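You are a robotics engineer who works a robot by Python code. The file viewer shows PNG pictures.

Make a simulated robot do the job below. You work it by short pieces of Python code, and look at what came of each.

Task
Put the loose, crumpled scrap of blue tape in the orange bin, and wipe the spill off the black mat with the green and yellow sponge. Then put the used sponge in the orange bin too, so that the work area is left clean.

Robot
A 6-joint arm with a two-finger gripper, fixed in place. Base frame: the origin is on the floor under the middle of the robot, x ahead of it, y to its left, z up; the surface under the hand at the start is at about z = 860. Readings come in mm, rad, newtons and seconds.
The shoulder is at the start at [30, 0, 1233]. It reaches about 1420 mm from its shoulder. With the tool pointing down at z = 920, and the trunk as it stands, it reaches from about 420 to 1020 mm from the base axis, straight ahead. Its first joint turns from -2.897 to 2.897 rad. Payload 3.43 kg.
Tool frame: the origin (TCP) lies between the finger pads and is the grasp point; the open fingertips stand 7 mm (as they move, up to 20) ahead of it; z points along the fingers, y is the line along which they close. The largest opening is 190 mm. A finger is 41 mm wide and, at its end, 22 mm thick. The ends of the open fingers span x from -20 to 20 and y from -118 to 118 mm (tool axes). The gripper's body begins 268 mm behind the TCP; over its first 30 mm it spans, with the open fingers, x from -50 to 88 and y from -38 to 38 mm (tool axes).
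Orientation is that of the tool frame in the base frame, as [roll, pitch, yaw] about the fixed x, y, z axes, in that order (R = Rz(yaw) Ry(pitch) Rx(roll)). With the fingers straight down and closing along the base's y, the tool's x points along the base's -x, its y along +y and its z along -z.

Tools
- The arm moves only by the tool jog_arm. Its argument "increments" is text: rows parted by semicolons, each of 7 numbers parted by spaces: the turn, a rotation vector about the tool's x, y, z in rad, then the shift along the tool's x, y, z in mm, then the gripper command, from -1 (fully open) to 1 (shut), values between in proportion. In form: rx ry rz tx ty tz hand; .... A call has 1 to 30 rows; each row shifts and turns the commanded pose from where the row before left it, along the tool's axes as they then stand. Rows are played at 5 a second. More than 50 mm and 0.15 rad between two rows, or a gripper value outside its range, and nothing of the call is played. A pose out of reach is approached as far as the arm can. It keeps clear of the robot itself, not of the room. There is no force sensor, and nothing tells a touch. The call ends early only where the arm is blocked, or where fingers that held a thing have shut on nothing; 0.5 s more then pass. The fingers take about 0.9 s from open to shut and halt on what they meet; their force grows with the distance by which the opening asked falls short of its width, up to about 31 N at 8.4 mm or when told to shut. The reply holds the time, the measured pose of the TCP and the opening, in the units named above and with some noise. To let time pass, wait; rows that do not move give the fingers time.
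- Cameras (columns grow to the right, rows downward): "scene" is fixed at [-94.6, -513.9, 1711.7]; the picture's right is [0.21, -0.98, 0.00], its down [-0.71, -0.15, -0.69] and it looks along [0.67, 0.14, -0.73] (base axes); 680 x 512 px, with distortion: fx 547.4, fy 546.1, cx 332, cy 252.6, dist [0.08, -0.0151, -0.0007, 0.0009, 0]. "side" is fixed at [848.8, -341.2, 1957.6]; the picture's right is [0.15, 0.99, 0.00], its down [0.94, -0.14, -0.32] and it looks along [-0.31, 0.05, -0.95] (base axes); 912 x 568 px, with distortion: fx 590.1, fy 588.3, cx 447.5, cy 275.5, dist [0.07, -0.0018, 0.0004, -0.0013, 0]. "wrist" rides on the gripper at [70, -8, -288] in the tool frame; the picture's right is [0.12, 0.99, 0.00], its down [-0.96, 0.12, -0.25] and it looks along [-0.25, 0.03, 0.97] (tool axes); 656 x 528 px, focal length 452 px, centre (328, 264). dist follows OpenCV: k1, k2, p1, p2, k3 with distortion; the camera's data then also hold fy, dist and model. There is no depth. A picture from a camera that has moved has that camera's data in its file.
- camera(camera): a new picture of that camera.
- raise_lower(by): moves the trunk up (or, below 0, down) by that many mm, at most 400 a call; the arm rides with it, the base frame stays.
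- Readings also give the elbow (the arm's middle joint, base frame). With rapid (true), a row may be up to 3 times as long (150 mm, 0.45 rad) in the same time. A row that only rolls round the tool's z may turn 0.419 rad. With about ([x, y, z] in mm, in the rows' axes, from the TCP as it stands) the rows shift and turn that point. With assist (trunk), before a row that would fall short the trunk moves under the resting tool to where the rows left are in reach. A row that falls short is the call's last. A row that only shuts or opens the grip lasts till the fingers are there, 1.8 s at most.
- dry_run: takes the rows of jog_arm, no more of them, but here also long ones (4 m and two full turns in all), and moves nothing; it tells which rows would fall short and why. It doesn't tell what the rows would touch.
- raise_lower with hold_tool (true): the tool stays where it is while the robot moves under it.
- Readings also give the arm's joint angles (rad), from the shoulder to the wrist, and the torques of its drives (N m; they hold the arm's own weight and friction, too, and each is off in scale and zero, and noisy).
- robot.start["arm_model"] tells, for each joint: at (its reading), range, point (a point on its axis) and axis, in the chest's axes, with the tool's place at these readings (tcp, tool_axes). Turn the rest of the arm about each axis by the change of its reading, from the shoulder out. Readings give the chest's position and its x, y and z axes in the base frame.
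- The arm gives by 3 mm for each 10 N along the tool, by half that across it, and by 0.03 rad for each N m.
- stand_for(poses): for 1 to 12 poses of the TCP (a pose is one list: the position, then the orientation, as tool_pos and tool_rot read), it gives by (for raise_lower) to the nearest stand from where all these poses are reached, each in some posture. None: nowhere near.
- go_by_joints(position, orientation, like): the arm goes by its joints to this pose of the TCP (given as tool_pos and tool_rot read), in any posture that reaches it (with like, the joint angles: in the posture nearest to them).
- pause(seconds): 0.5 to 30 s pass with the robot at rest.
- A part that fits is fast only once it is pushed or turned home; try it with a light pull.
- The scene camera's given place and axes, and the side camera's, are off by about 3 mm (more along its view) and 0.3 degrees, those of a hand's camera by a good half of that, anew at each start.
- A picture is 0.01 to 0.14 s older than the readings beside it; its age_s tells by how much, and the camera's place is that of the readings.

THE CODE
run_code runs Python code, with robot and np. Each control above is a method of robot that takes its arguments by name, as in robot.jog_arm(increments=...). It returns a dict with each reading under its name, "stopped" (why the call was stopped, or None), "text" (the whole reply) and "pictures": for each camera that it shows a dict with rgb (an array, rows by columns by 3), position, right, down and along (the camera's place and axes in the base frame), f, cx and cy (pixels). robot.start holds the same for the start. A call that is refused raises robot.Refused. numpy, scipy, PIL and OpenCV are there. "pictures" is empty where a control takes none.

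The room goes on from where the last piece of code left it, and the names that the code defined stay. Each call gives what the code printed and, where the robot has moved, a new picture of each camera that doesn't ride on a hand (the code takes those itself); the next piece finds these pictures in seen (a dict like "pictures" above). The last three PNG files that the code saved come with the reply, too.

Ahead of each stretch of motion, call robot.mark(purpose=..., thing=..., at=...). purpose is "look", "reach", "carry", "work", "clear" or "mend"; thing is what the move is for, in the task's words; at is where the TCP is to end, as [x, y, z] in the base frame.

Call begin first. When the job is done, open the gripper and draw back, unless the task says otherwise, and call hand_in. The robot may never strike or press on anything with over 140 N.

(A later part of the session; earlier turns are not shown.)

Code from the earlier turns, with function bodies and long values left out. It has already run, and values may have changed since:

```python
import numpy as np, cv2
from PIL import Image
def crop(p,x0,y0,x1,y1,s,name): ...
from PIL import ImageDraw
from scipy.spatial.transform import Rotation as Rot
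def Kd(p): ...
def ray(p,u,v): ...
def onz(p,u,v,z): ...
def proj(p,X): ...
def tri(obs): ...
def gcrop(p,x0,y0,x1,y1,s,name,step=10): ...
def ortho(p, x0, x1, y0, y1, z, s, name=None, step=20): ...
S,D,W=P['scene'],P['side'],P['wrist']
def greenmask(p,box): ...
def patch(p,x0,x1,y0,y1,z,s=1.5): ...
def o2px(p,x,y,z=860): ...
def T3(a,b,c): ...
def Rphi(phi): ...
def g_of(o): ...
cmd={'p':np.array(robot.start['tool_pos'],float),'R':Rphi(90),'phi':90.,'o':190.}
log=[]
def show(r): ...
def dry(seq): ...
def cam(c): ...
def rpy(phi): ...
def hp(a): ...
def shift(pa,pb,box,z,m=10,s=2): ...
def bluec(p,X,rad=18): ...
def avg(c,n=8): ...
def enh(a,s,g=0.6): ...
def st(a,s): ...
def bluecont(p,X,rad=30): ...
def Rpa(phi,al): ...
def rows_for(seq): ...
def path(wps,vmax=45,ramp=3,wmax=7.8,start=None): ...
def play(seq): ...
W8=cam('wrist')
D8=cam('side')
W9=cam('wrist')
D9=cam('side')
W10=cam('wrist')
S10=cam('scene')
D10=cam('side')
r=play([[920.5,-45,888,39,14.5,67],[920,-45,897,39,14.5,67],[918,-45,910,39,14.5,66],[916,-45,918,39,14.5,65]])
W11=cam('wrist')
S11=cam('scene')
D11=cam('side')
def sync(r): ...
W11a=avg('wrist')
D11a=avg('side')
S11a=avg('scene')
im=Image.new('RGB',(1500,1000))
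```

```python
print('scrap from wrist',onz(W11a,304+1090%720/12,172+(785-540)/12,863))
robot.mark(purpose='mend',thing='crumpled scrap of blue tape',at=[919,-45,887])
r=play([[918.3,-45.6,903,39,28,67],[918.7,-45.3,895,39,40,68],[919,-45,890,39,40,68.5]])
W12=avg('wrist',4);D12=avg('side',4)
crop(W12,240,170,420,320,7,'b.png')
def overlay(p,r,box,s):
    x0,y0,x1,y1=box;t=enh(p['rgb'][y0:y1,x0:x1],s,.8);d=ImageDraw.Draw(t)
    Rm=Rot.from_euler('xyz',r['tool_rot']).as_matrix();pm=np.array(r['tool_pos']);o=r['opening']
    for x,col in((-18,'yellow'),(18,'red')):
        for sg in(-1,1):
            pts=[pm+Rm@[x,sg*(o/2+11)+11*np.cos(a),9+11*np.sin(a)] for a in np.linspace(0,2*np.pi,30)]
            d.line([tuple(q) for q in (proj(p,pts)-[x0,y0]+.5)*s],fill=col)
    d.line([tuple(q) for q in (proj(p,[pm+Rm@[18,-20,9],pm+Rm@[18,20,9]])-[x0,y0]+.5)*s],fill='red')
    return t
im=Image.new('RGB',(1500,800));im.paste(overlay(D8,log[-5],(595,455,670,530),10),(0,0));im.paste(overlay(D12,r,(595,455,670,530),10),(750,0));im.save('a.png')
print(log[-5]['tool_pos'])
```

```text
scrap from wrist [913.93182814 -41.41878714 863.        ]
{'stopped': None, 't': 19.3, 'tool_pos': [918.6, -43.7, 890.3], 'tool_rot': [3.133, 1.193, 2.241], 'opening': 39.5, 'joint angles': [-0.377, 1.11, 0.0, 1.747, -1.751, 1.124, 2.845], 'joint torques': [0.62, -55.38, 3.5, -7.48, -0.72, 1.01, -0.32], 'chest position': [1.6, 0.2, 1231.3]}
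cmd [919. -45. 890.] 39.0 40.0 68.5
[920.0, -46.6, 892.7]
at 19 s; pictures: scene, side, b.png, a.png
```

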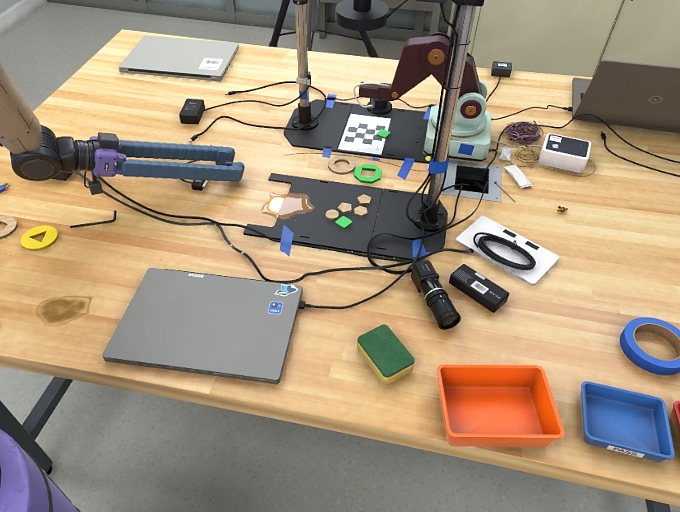

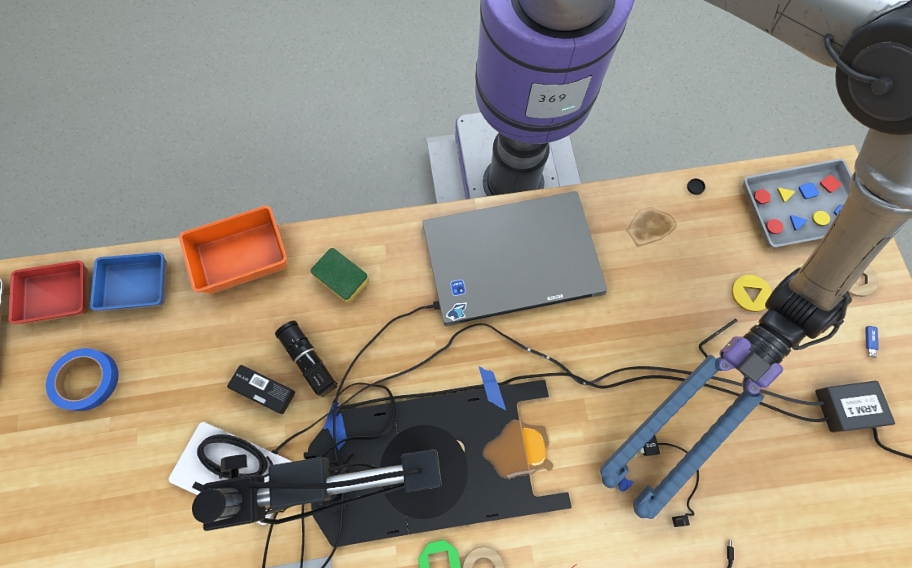

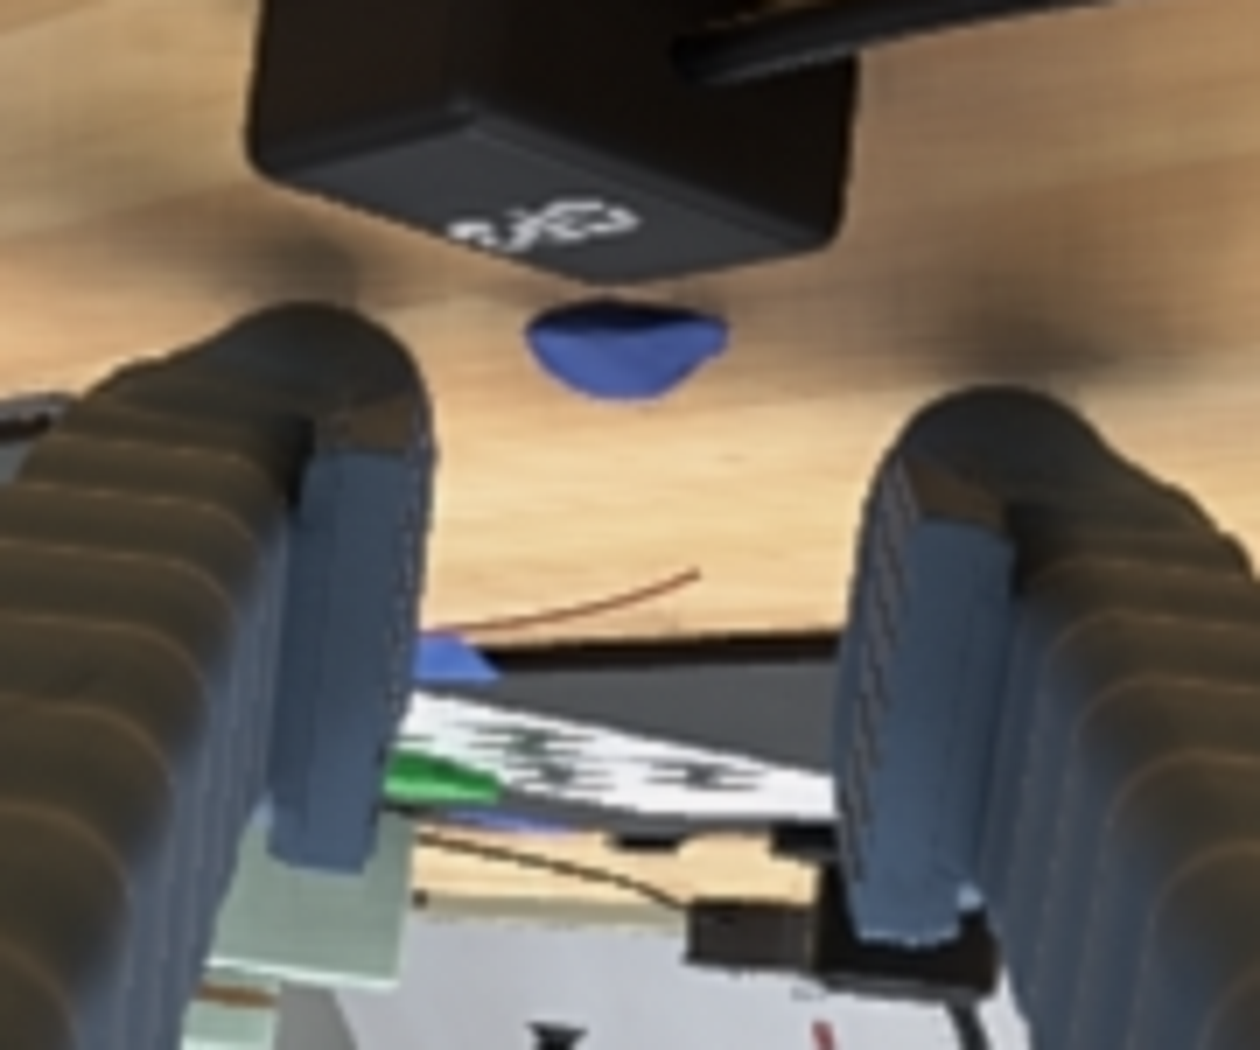

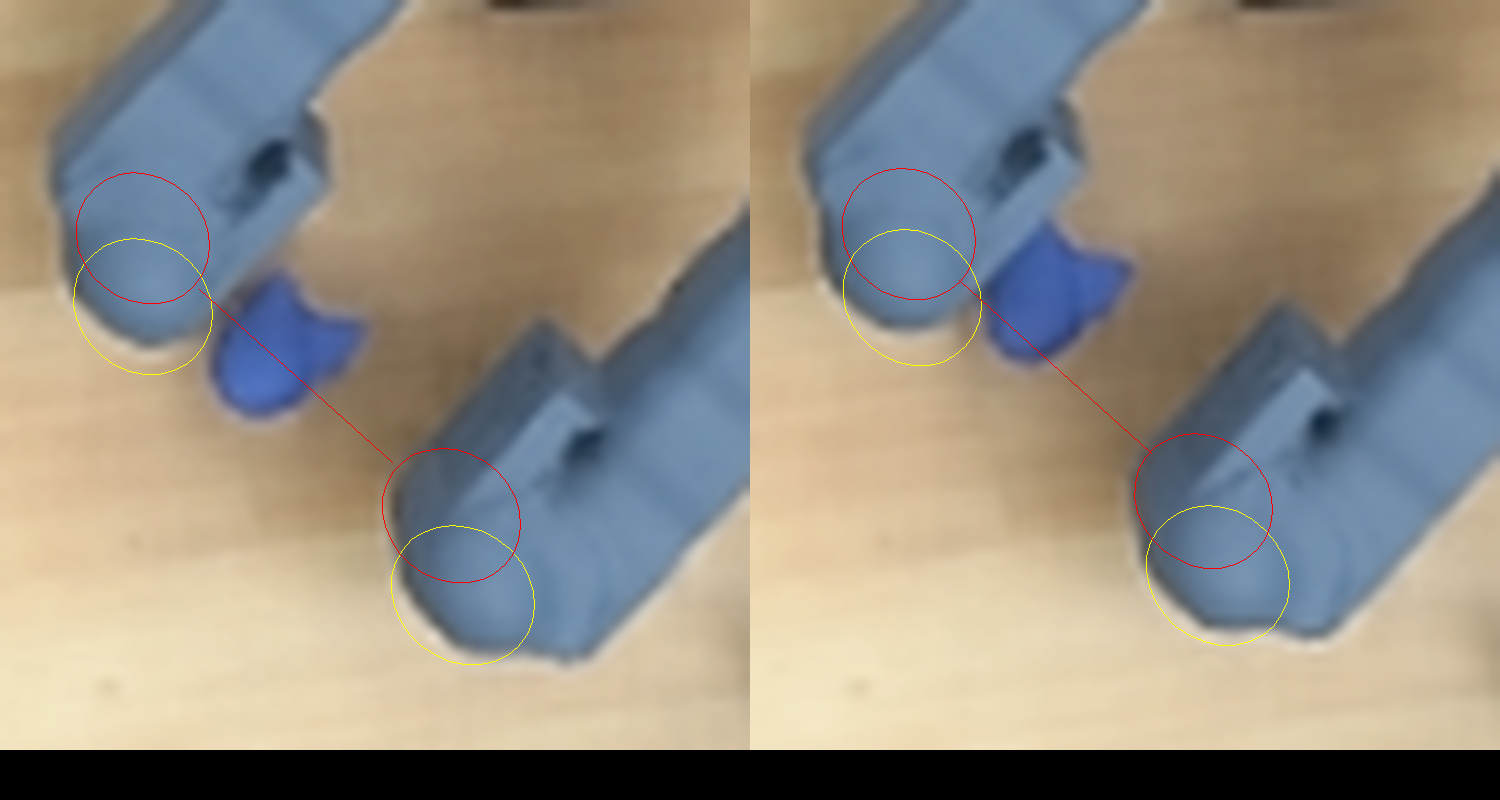

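```python
robot.mark(purpose='mend',thing='crumpled scrap of blue tape',at=[912,-37,886])
r=play([[915,-40.5,889,39,40,68.5],[912,-37,886,39,32,68.5],[912,-37,884.5,39,32,68.5],[912,-37,884.5,39,24,68.5]])
W13=avg('wrist',4);D13=avg('side',4)
crop(W13,240,170,420,320,7,'b.png')
im=Image.new('RGB',(1500,800));im.paste(overlay(D12,log[-2],(595,455,670,530),10),(0,0));im.paste(overlay(D13,r,(595,455,670,530),10),(750,0));im.save('a.png')
```

```text
{'stopped': None, 't': 20.7, 'tool_pos': [911.0, -35.6, 886.2], 'tool_rot': [3.139, 1.197, 2.25], 'opening': 25.5, 'joint angles': [-0.393, 1.117, 0.0, 1.752, -1.742, 1.134, 2.854], 'joint torques': [-0.86, -50.11, 3.47, -3.93, 0.87, -1.42, -0.16], 'chest position': [1.3, 0.0, 1231.4]}
cmd [912.  -37.  884.5] 39.0 24.0 68.5
at 21 s; pictures: scene, side, b.png, a.png
```

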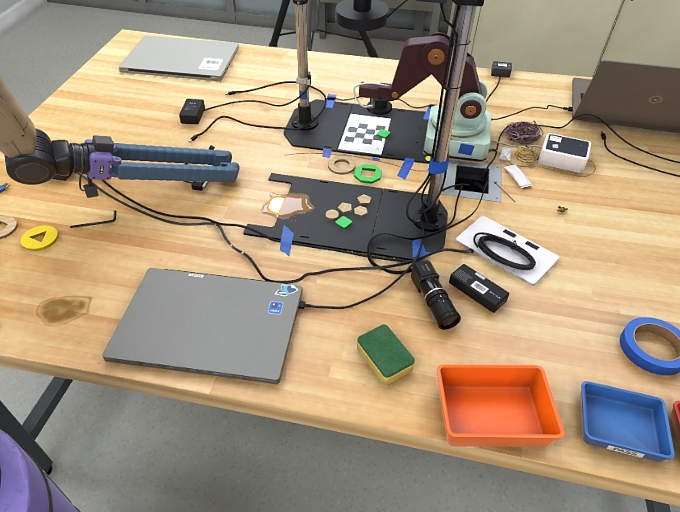

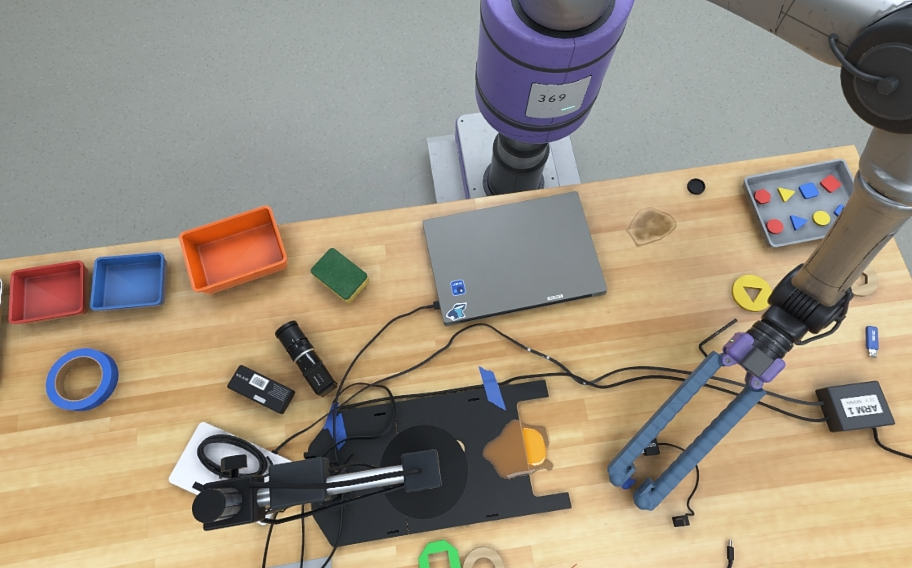

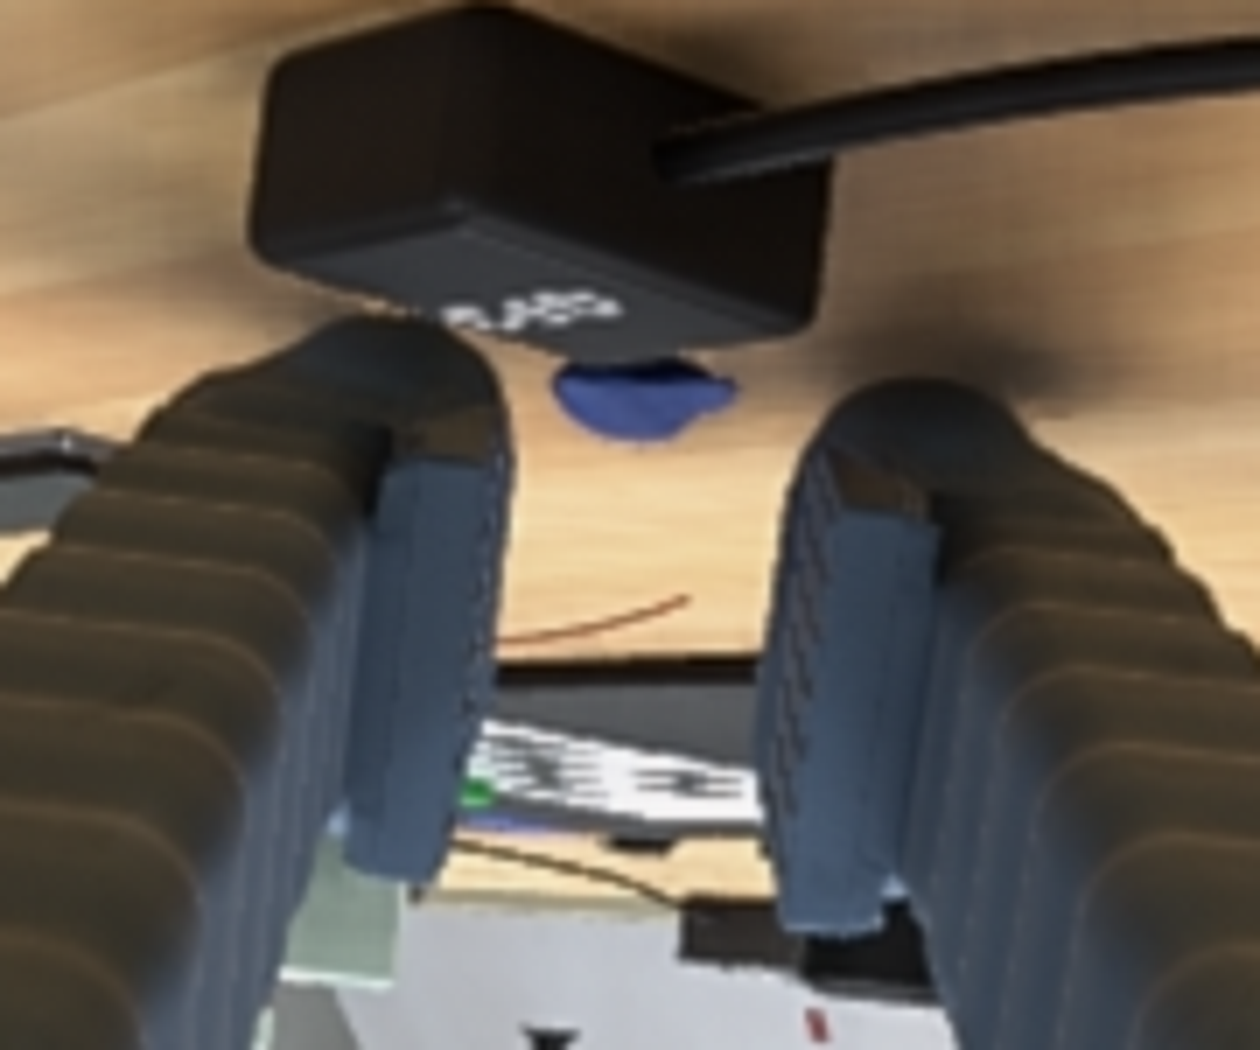

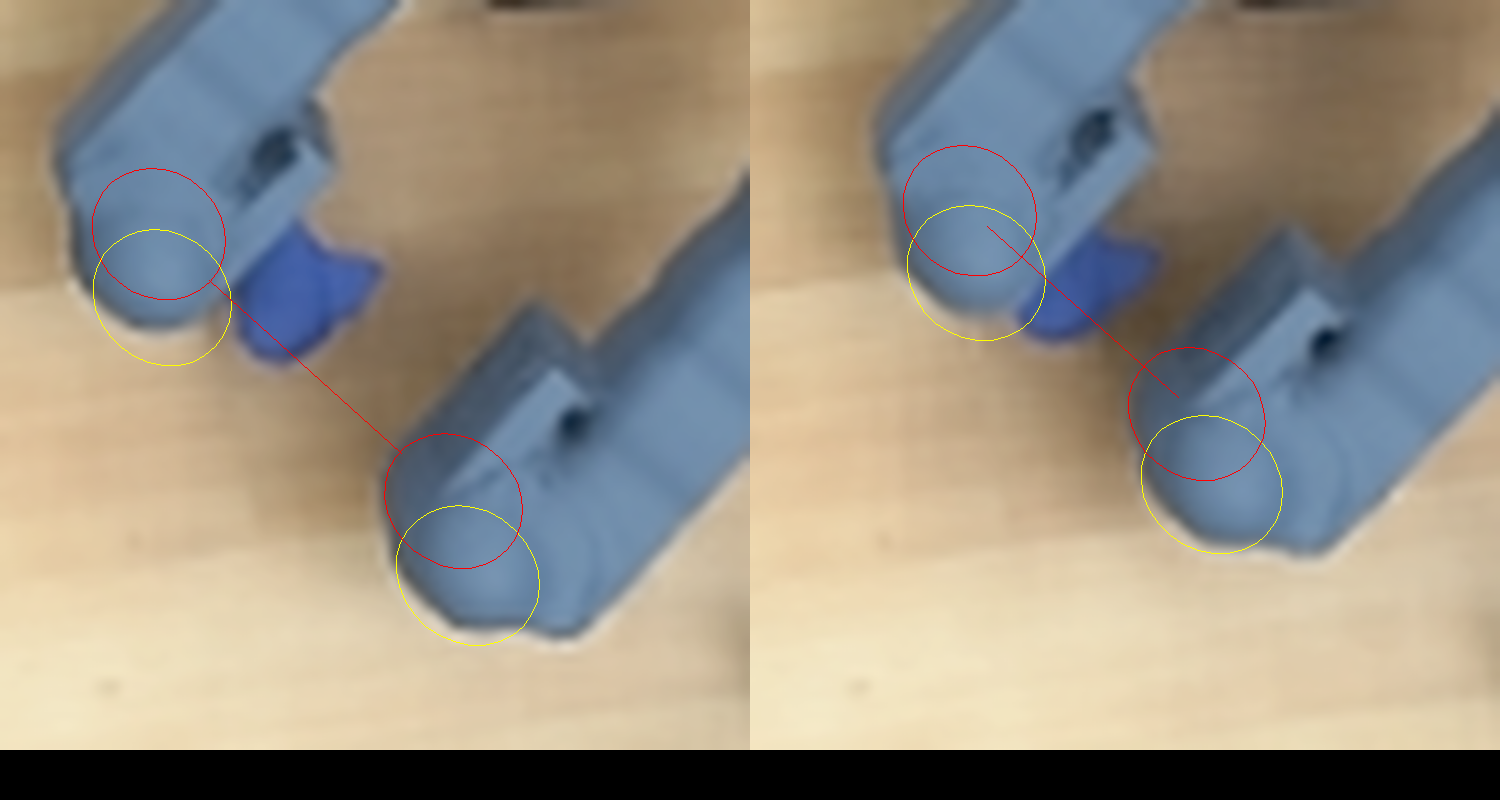

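```python
robot.mark(purpose='carry',thing='crumpled scrap of blue tape',at=[387,-690,895])
r=play([[912,-37,888,39,24,68.5],[912,-37,895,39,24,68.5],[911,-37,906,39,24,67.5],[910,-37,913,39,24,66.5]])
if r['stopped']: sync(r)
W14=cam('wrist');D14=cam('side')
crop(W14,240,130,420,320,6,'b.png')
im=Image.new('RGB',(1500,800));im.paste(overlay(D13,log[-2],(595,455,670,530),10),(0,0));im.paste(overlay(D14,r,(595,455,670,530),10),(750,0));im.save('a.png')
```

```text
{'stopped': 'stopped in row 3: the held thing left the tool; the commanded pose is now the measured one', 't': 21.7, 'tool_pos': [910.5, -36.4, 902.5], 'tool_rot': [-3.136, 1.177, 2.258], 'opening': 24.5, 'joint angles': [-0.389, 1.077, 0.0, 1.777, -1.737, 1.114, 2.833], 'joint torques': [0.69, -53.32, 3.46, -7.32, -0.83, 0.89, -0.18], 'chest position': [1.4, -0.1, 1231.4]}
cmd [910. -37. 913.] 39.0 24.0 66.5
t: 21.7
tool_pos: [910.5, -36.4, 902.5]
tool_rot: [-3.136, 1.177, 2.258]
opening: 24.5
joint angles: [-0.389, 1.077, 0.0, 1.777, -1.737, 1.114, 2.833]
joint torques: [0.69, -53.32, 3.46, -7.32, -0.83, 0.89, -0.18]
elbow: [514.1, 199.1, 1461.8]
joints allow a turn about the tool's z of: [0.175, -5.76]
trunk travel left (down, up): [-210.0, 230.0]
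chest position: [1.4, -0.1, 1231.4]
chest axes: [[1.0, 0.0, -0.0009], [0.0, 1.0, 0.0], [0.0009, 0.0, 1.0]]
stopped in row 3: the held thing left the tool; the commanded pose is now the measured one
at 22 s; pictures: scene, side, b.png, a.png
```

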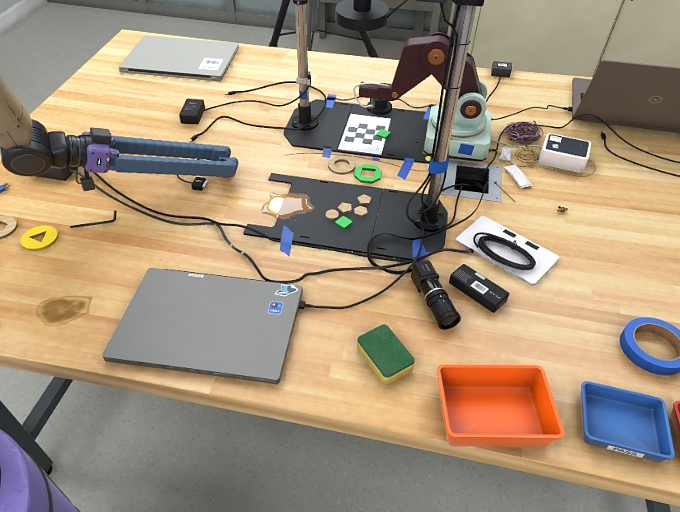

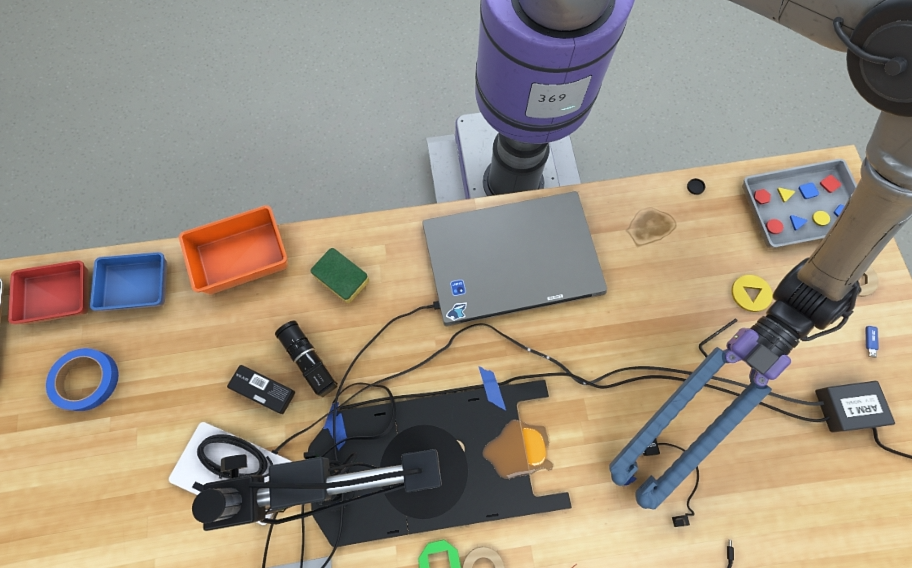

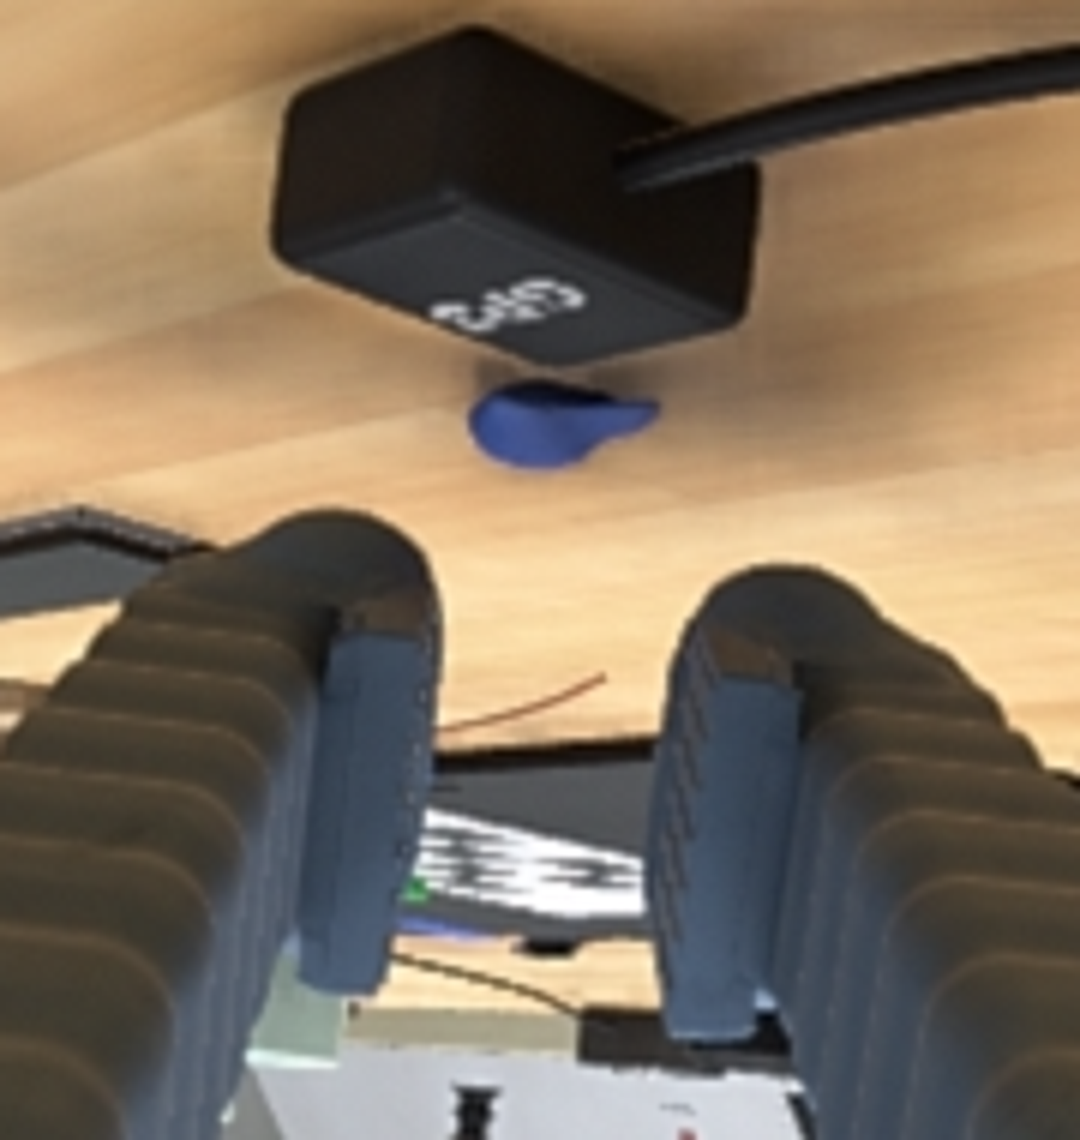

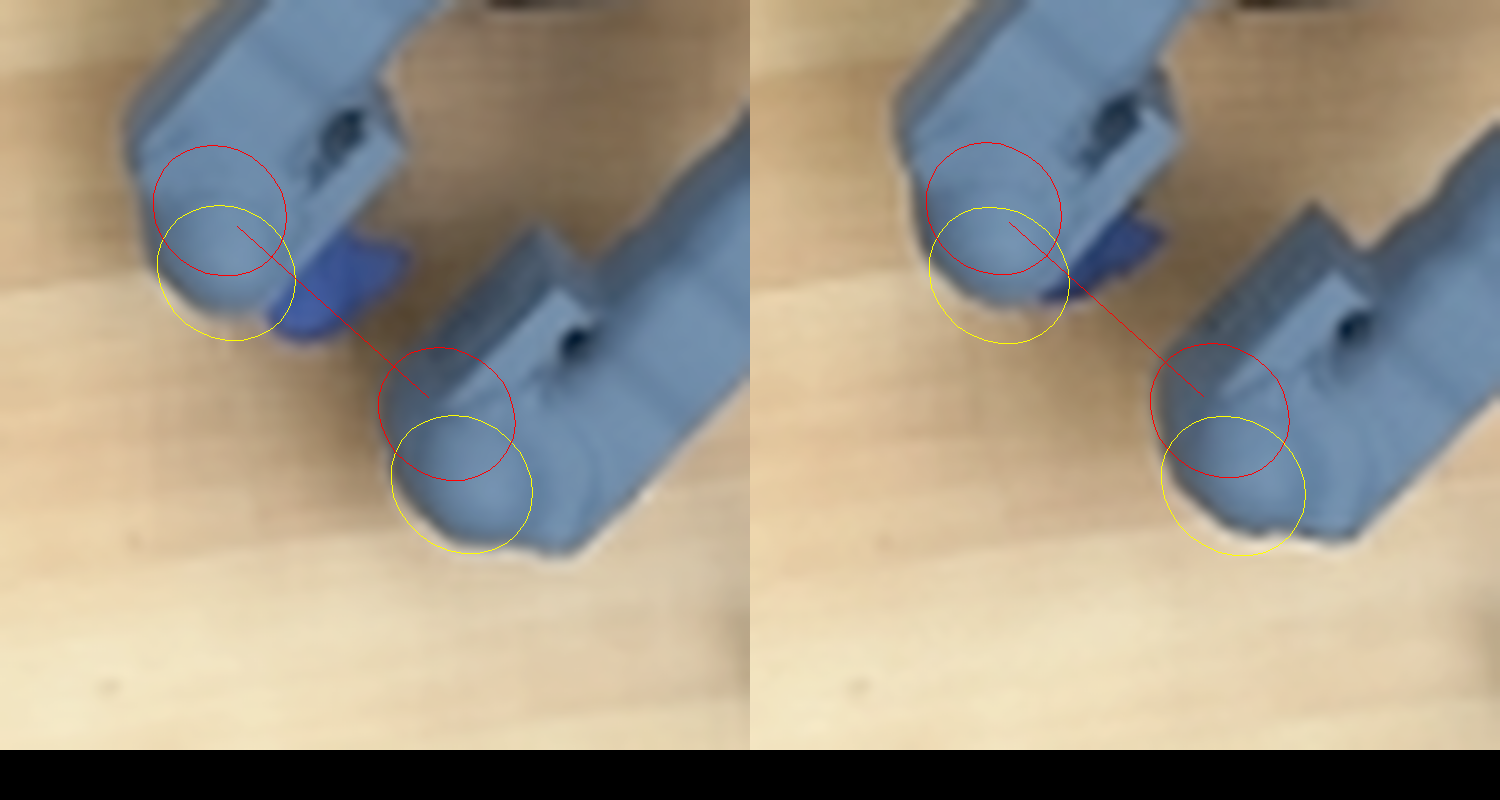

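```python
robot.mark(purpose='mend',thing='crumpled scrap of blue tape',at=[904,-32.5,886])
r=play([[908,-35,899,39,34,68],[905,-33,892,39,34,68.5],[904.2,-32.6,887,39,34,68.5]])
W15=avg('wrist',4);D15=avg('side',4)
crop(W15,240,170,420,320,7,'b.png')
im=Image.new('RGB',(1500,800));im.paste(overlay(D12,log[-4],(595,455,670,530),10),(0,0));im.paste(overlay(D15,r,(595,455,670,530),10),(750,0));im.save('a.png')
```

```text
{'stopped': None, 't': 22.5, 'tool_pos': [903.7, -33.2, 886.7], 'tool_rot': [3.129, 1.197, 2.243], 'opening': 34.4, 'joint angles': [-0.401, 1.11, 0.0, 1.775, -1.749, 1.14, 2.876], 'joint torques': [-1.46, -56.09, 3.97, -6.88, -0.66, 1.02, -0.37], 'chest position': [1.8, 0.0, 1231.3]}
cmd [904.2 -32.6 887. ] 39.0 34.0 68.5
at 23 s; pictures: scene, side, b.png, a.png
```

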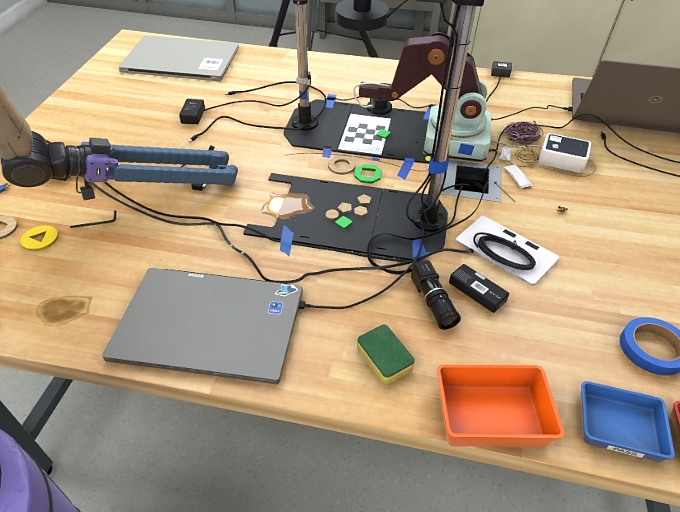

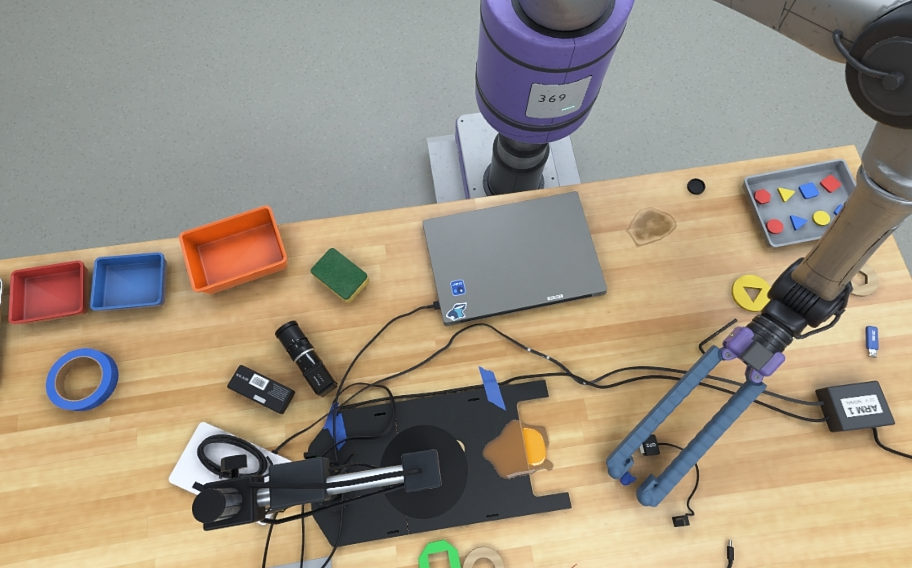

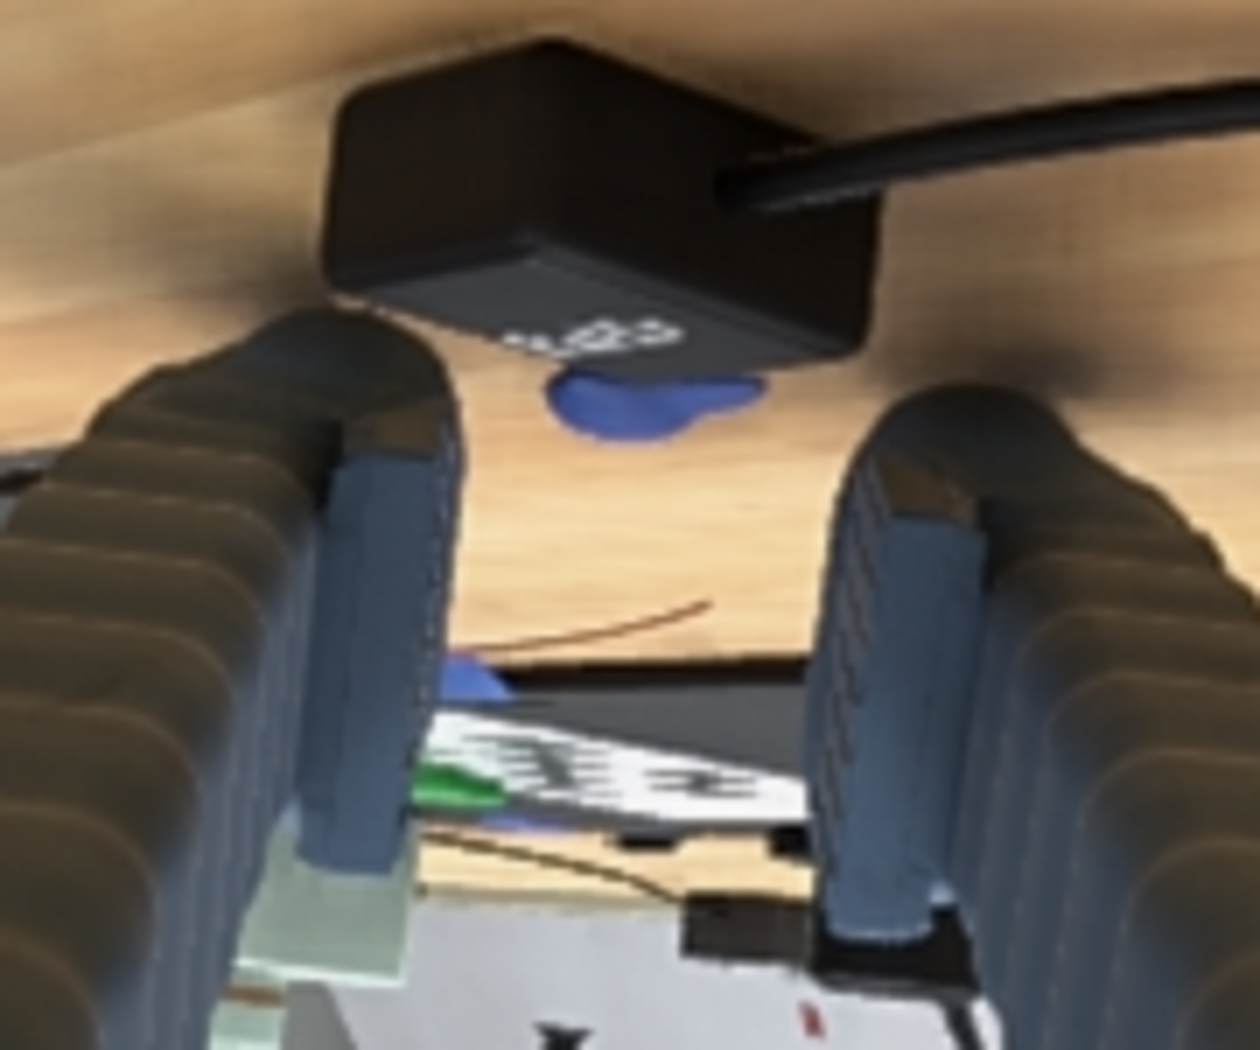

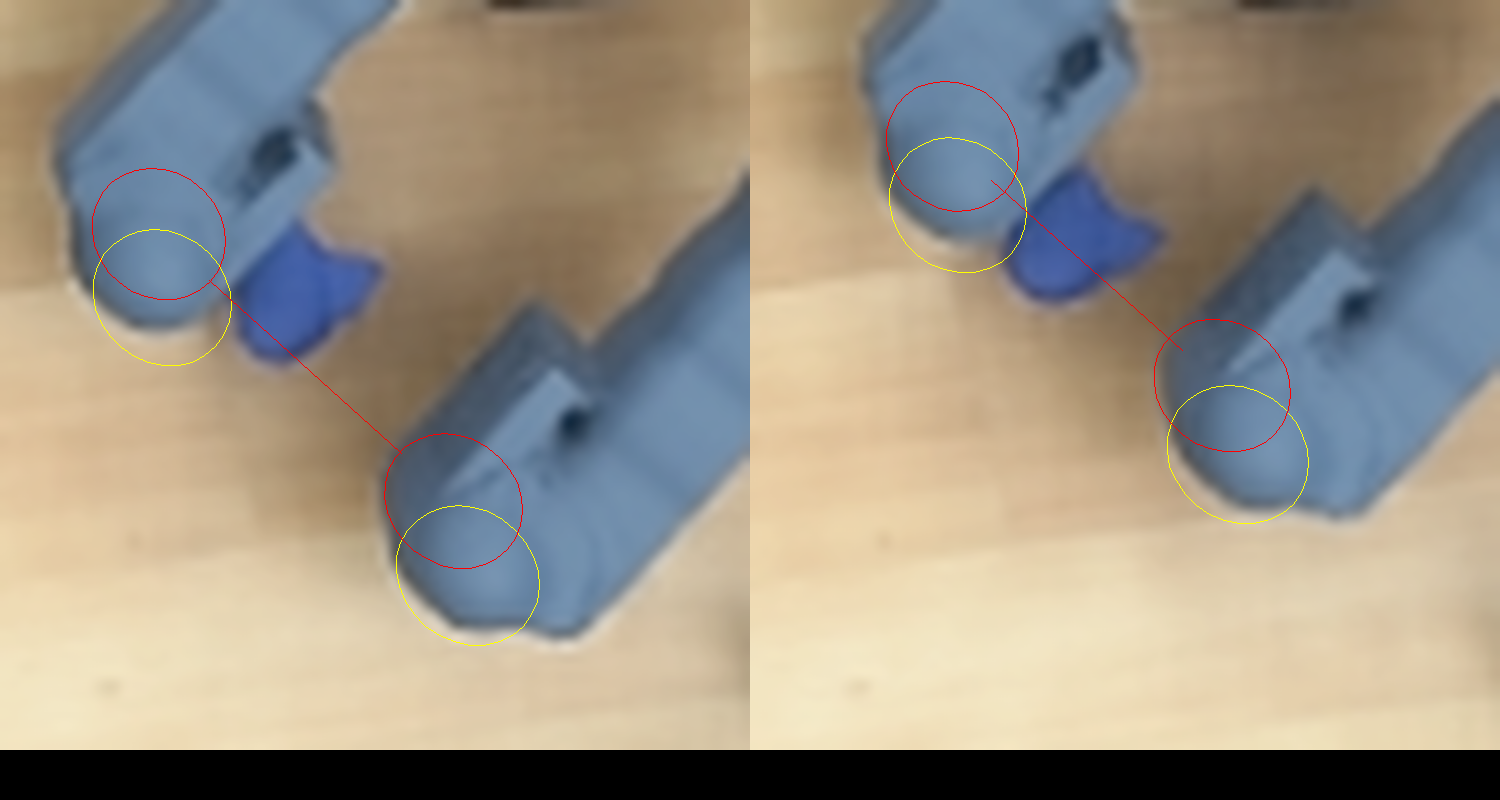

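```python
rec=[(W15,D15,r)]
r=play([[901.8,-29.7,886.8,39,34,68.5],[899.8,-27.2,886.6,39,34,68.5],[899.8,-27.2,886.6,39,28,68.5]])
rec.append((avg('wrist',3),avg('side',3),r))
r=play([[899.8,-27.2,886.6,39,25,68.5]])
rec.append((avg('wrist',3),avg('side',3),r))
def board(rec):
    im=Image.new('RGB',(500*len(rec),950))
    for i,(w,dd,rr) in enumerate(rec):
        im.paste(enh(w['rgb'][205:255,298:369],7,.7),(500*i,0));im.paste(overlay(dd,rr,(608,455,658,510),10),(500*i,360))
    im.save('a.png')
board(rec)
```

```text
{'stopped': None, 't': 23.7, 'tool_pos': [899.6, -27.0, 886.1], 'tool_rot': [3.132, 1.195, 2.244], 'opening': 28.5, 'joint angles': [-0.41, 1.11, 0.0, 1.782, -1.742, 1.141, 2.88], 'joint torques': [-0.24, -56.21, 4.4, -6.25, -0.75, 0.88, -0.19], 'chest position': [1.6, -0.1, 1231.3]}
cmd [899.8 -27.2 886.6] 39.0 28.0 68.5
{'stopped': None, 't': 24.3, 'tool_pos': [899.4, -27.0, 886.4], 'tool_rot': [3.132, 1.196, 2.247], 'opening': 25.3, 'joint angles': [-0.41, 1.108, 0.0, 1.782, -1.74, 1.14, 2.88], 'joint torques': [0.25, -56.33, 3.79, -6.71, -0.66, 0.91, -0.35], 'chest position': [1.6, 0.0, 1231.3]}
cmd [899.8 -27.2 886.6] 39.0 25.0 68.5
at 24 s; pictures: scene, side, a.png
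```

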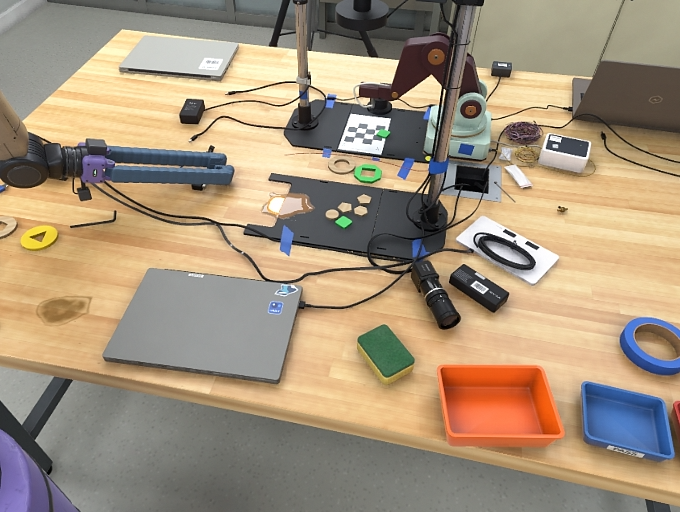

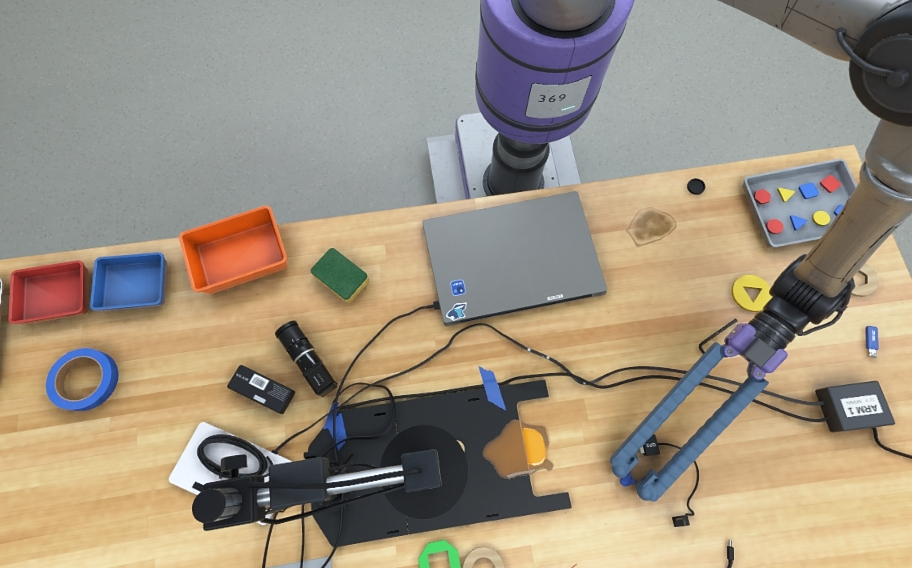

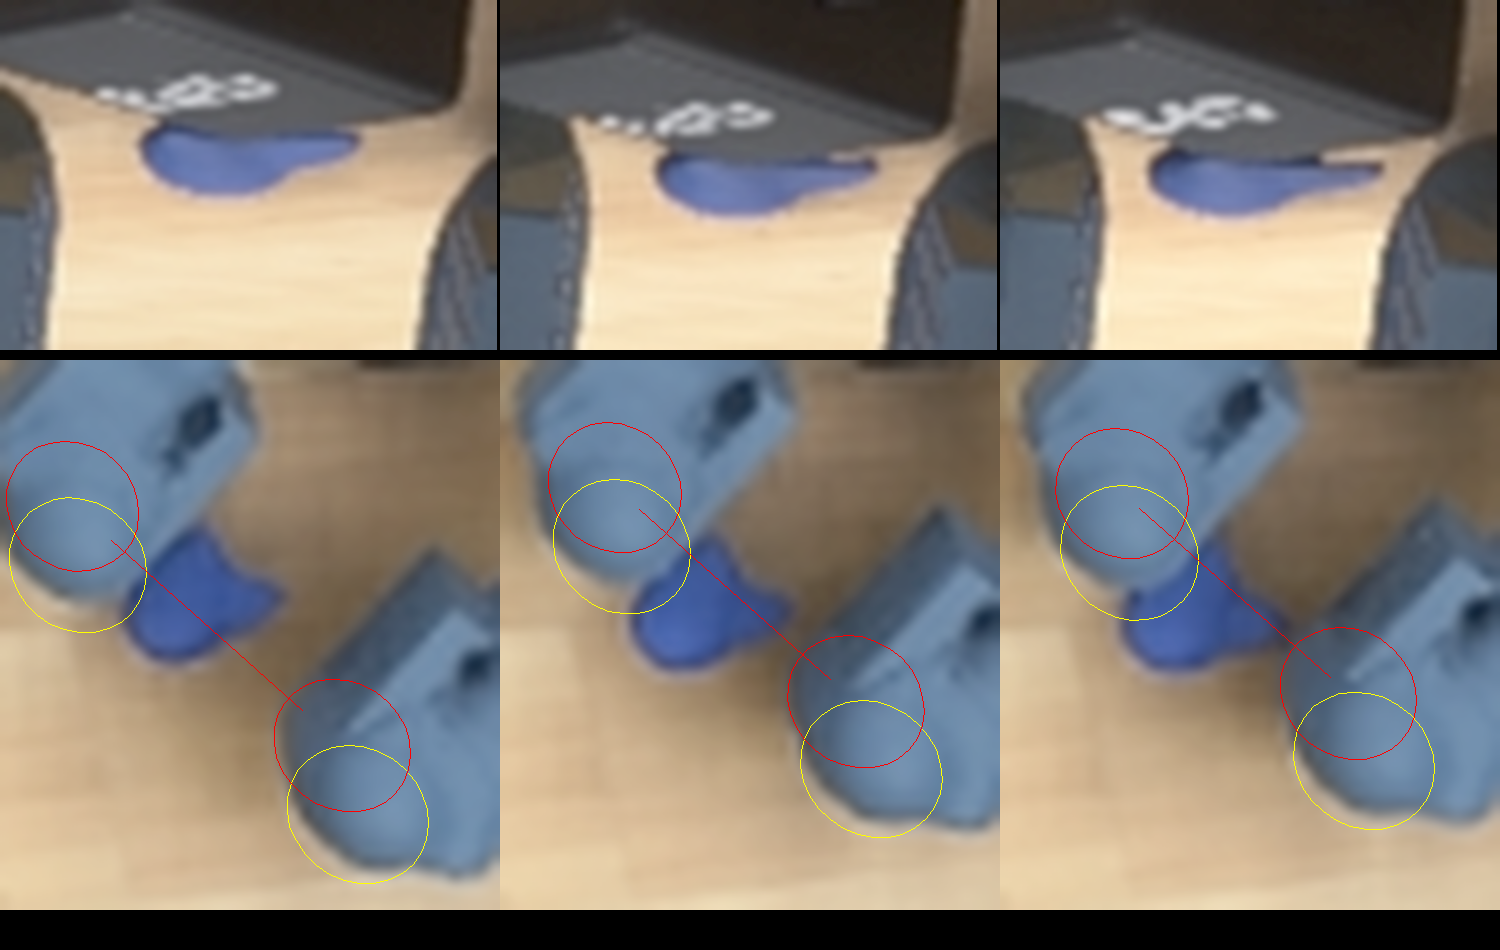

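```python
r=play([[899.8,-27.2,886.6,39,22,68.5]])
rec.append((avg('wrist',3),avg('side',3),r))
board(rec[-3:])
```

```text
{'stopped': None, 't': 24.9, 'tool_pos': [899.3, -27.2, 886.4], 'tool_rot': [3.136, 1.195, 2.251], 'opening': 22.7, 'joint angles': [-0.41, 1.108, 0.0, 1.782, -1.74, 1.14, 2.878], 'joint torques': [-0.22, -54.56, 4.05, -6.09, -0.71, 1.02, -0.2], 'chest position': [1.6, 0.0, 1231.3]}
cmd [899.8 -27.2 886.6] 39.0 22.0 68.5
at 25 s; pictures: scene, side, a.png
```

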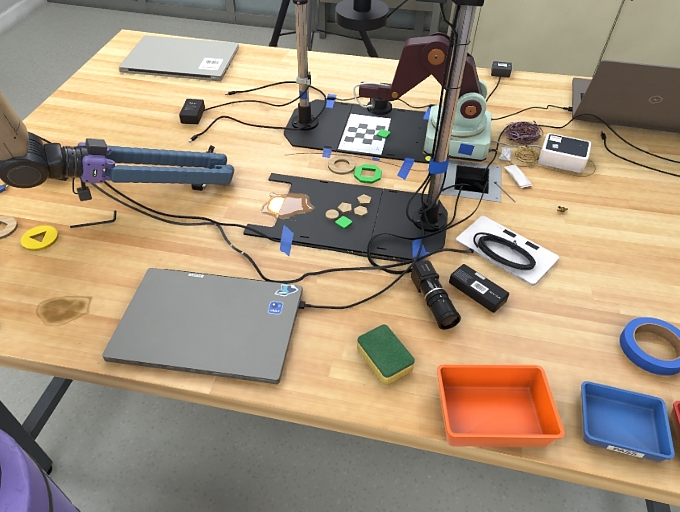

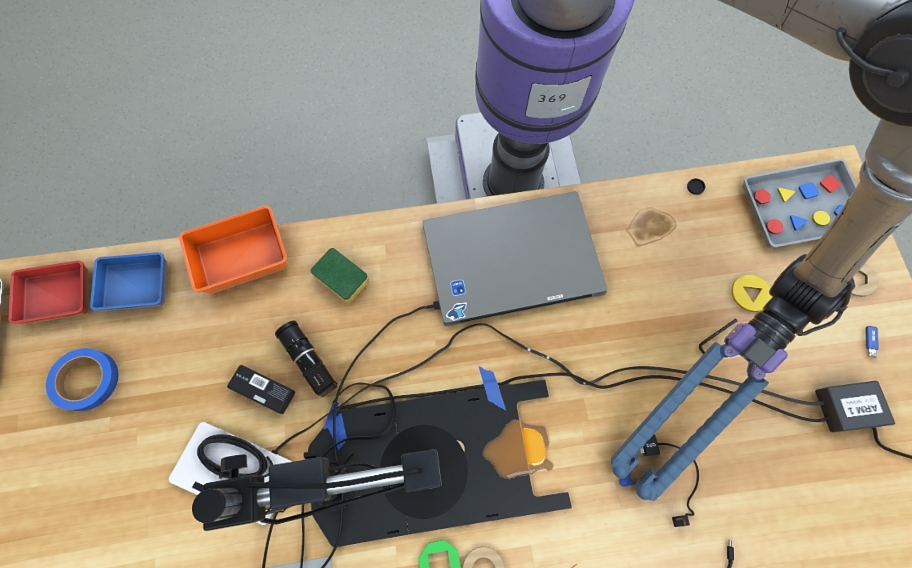

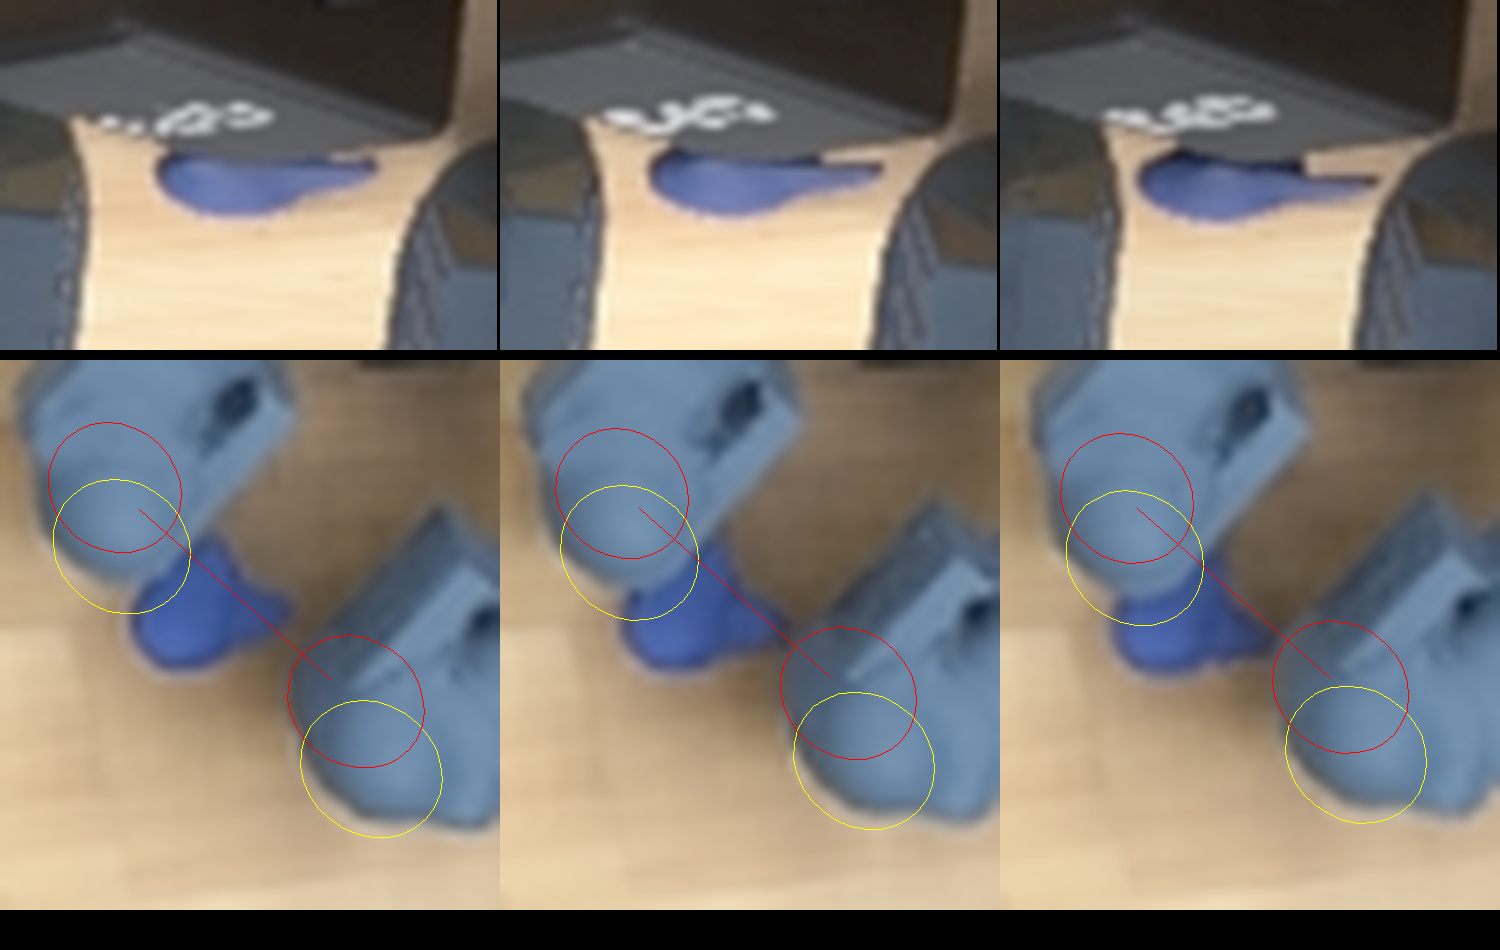

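```python
r=play([[899.8,-27.2,886.4,39,19,68.5]])
rec.append((avg('wrist',3),avg('side',3),r))
board(rec[-3:])
```

```text
{'stopped': None, 't': 25.5, 'tool_pos': [900.1, -26.9, 886.0], 'tool_rot': [3.138, 1.192, 2.252], 'opening': 21.1, 'joint angles': [-0.41, 1.108, 0.0, 1.778, -1.738, 1.14, 2.875], 'joint torques': [1.1, -57.11, 4.84, -6.91, -0.63, 0.82, -0.27], 'chest position': [1.7, -0.1, 1231.3]}
cmd [899.8 -27.2 886.4] 39.0 19.0 68.5
at 26 s; pictures: scene, side, a.png
```

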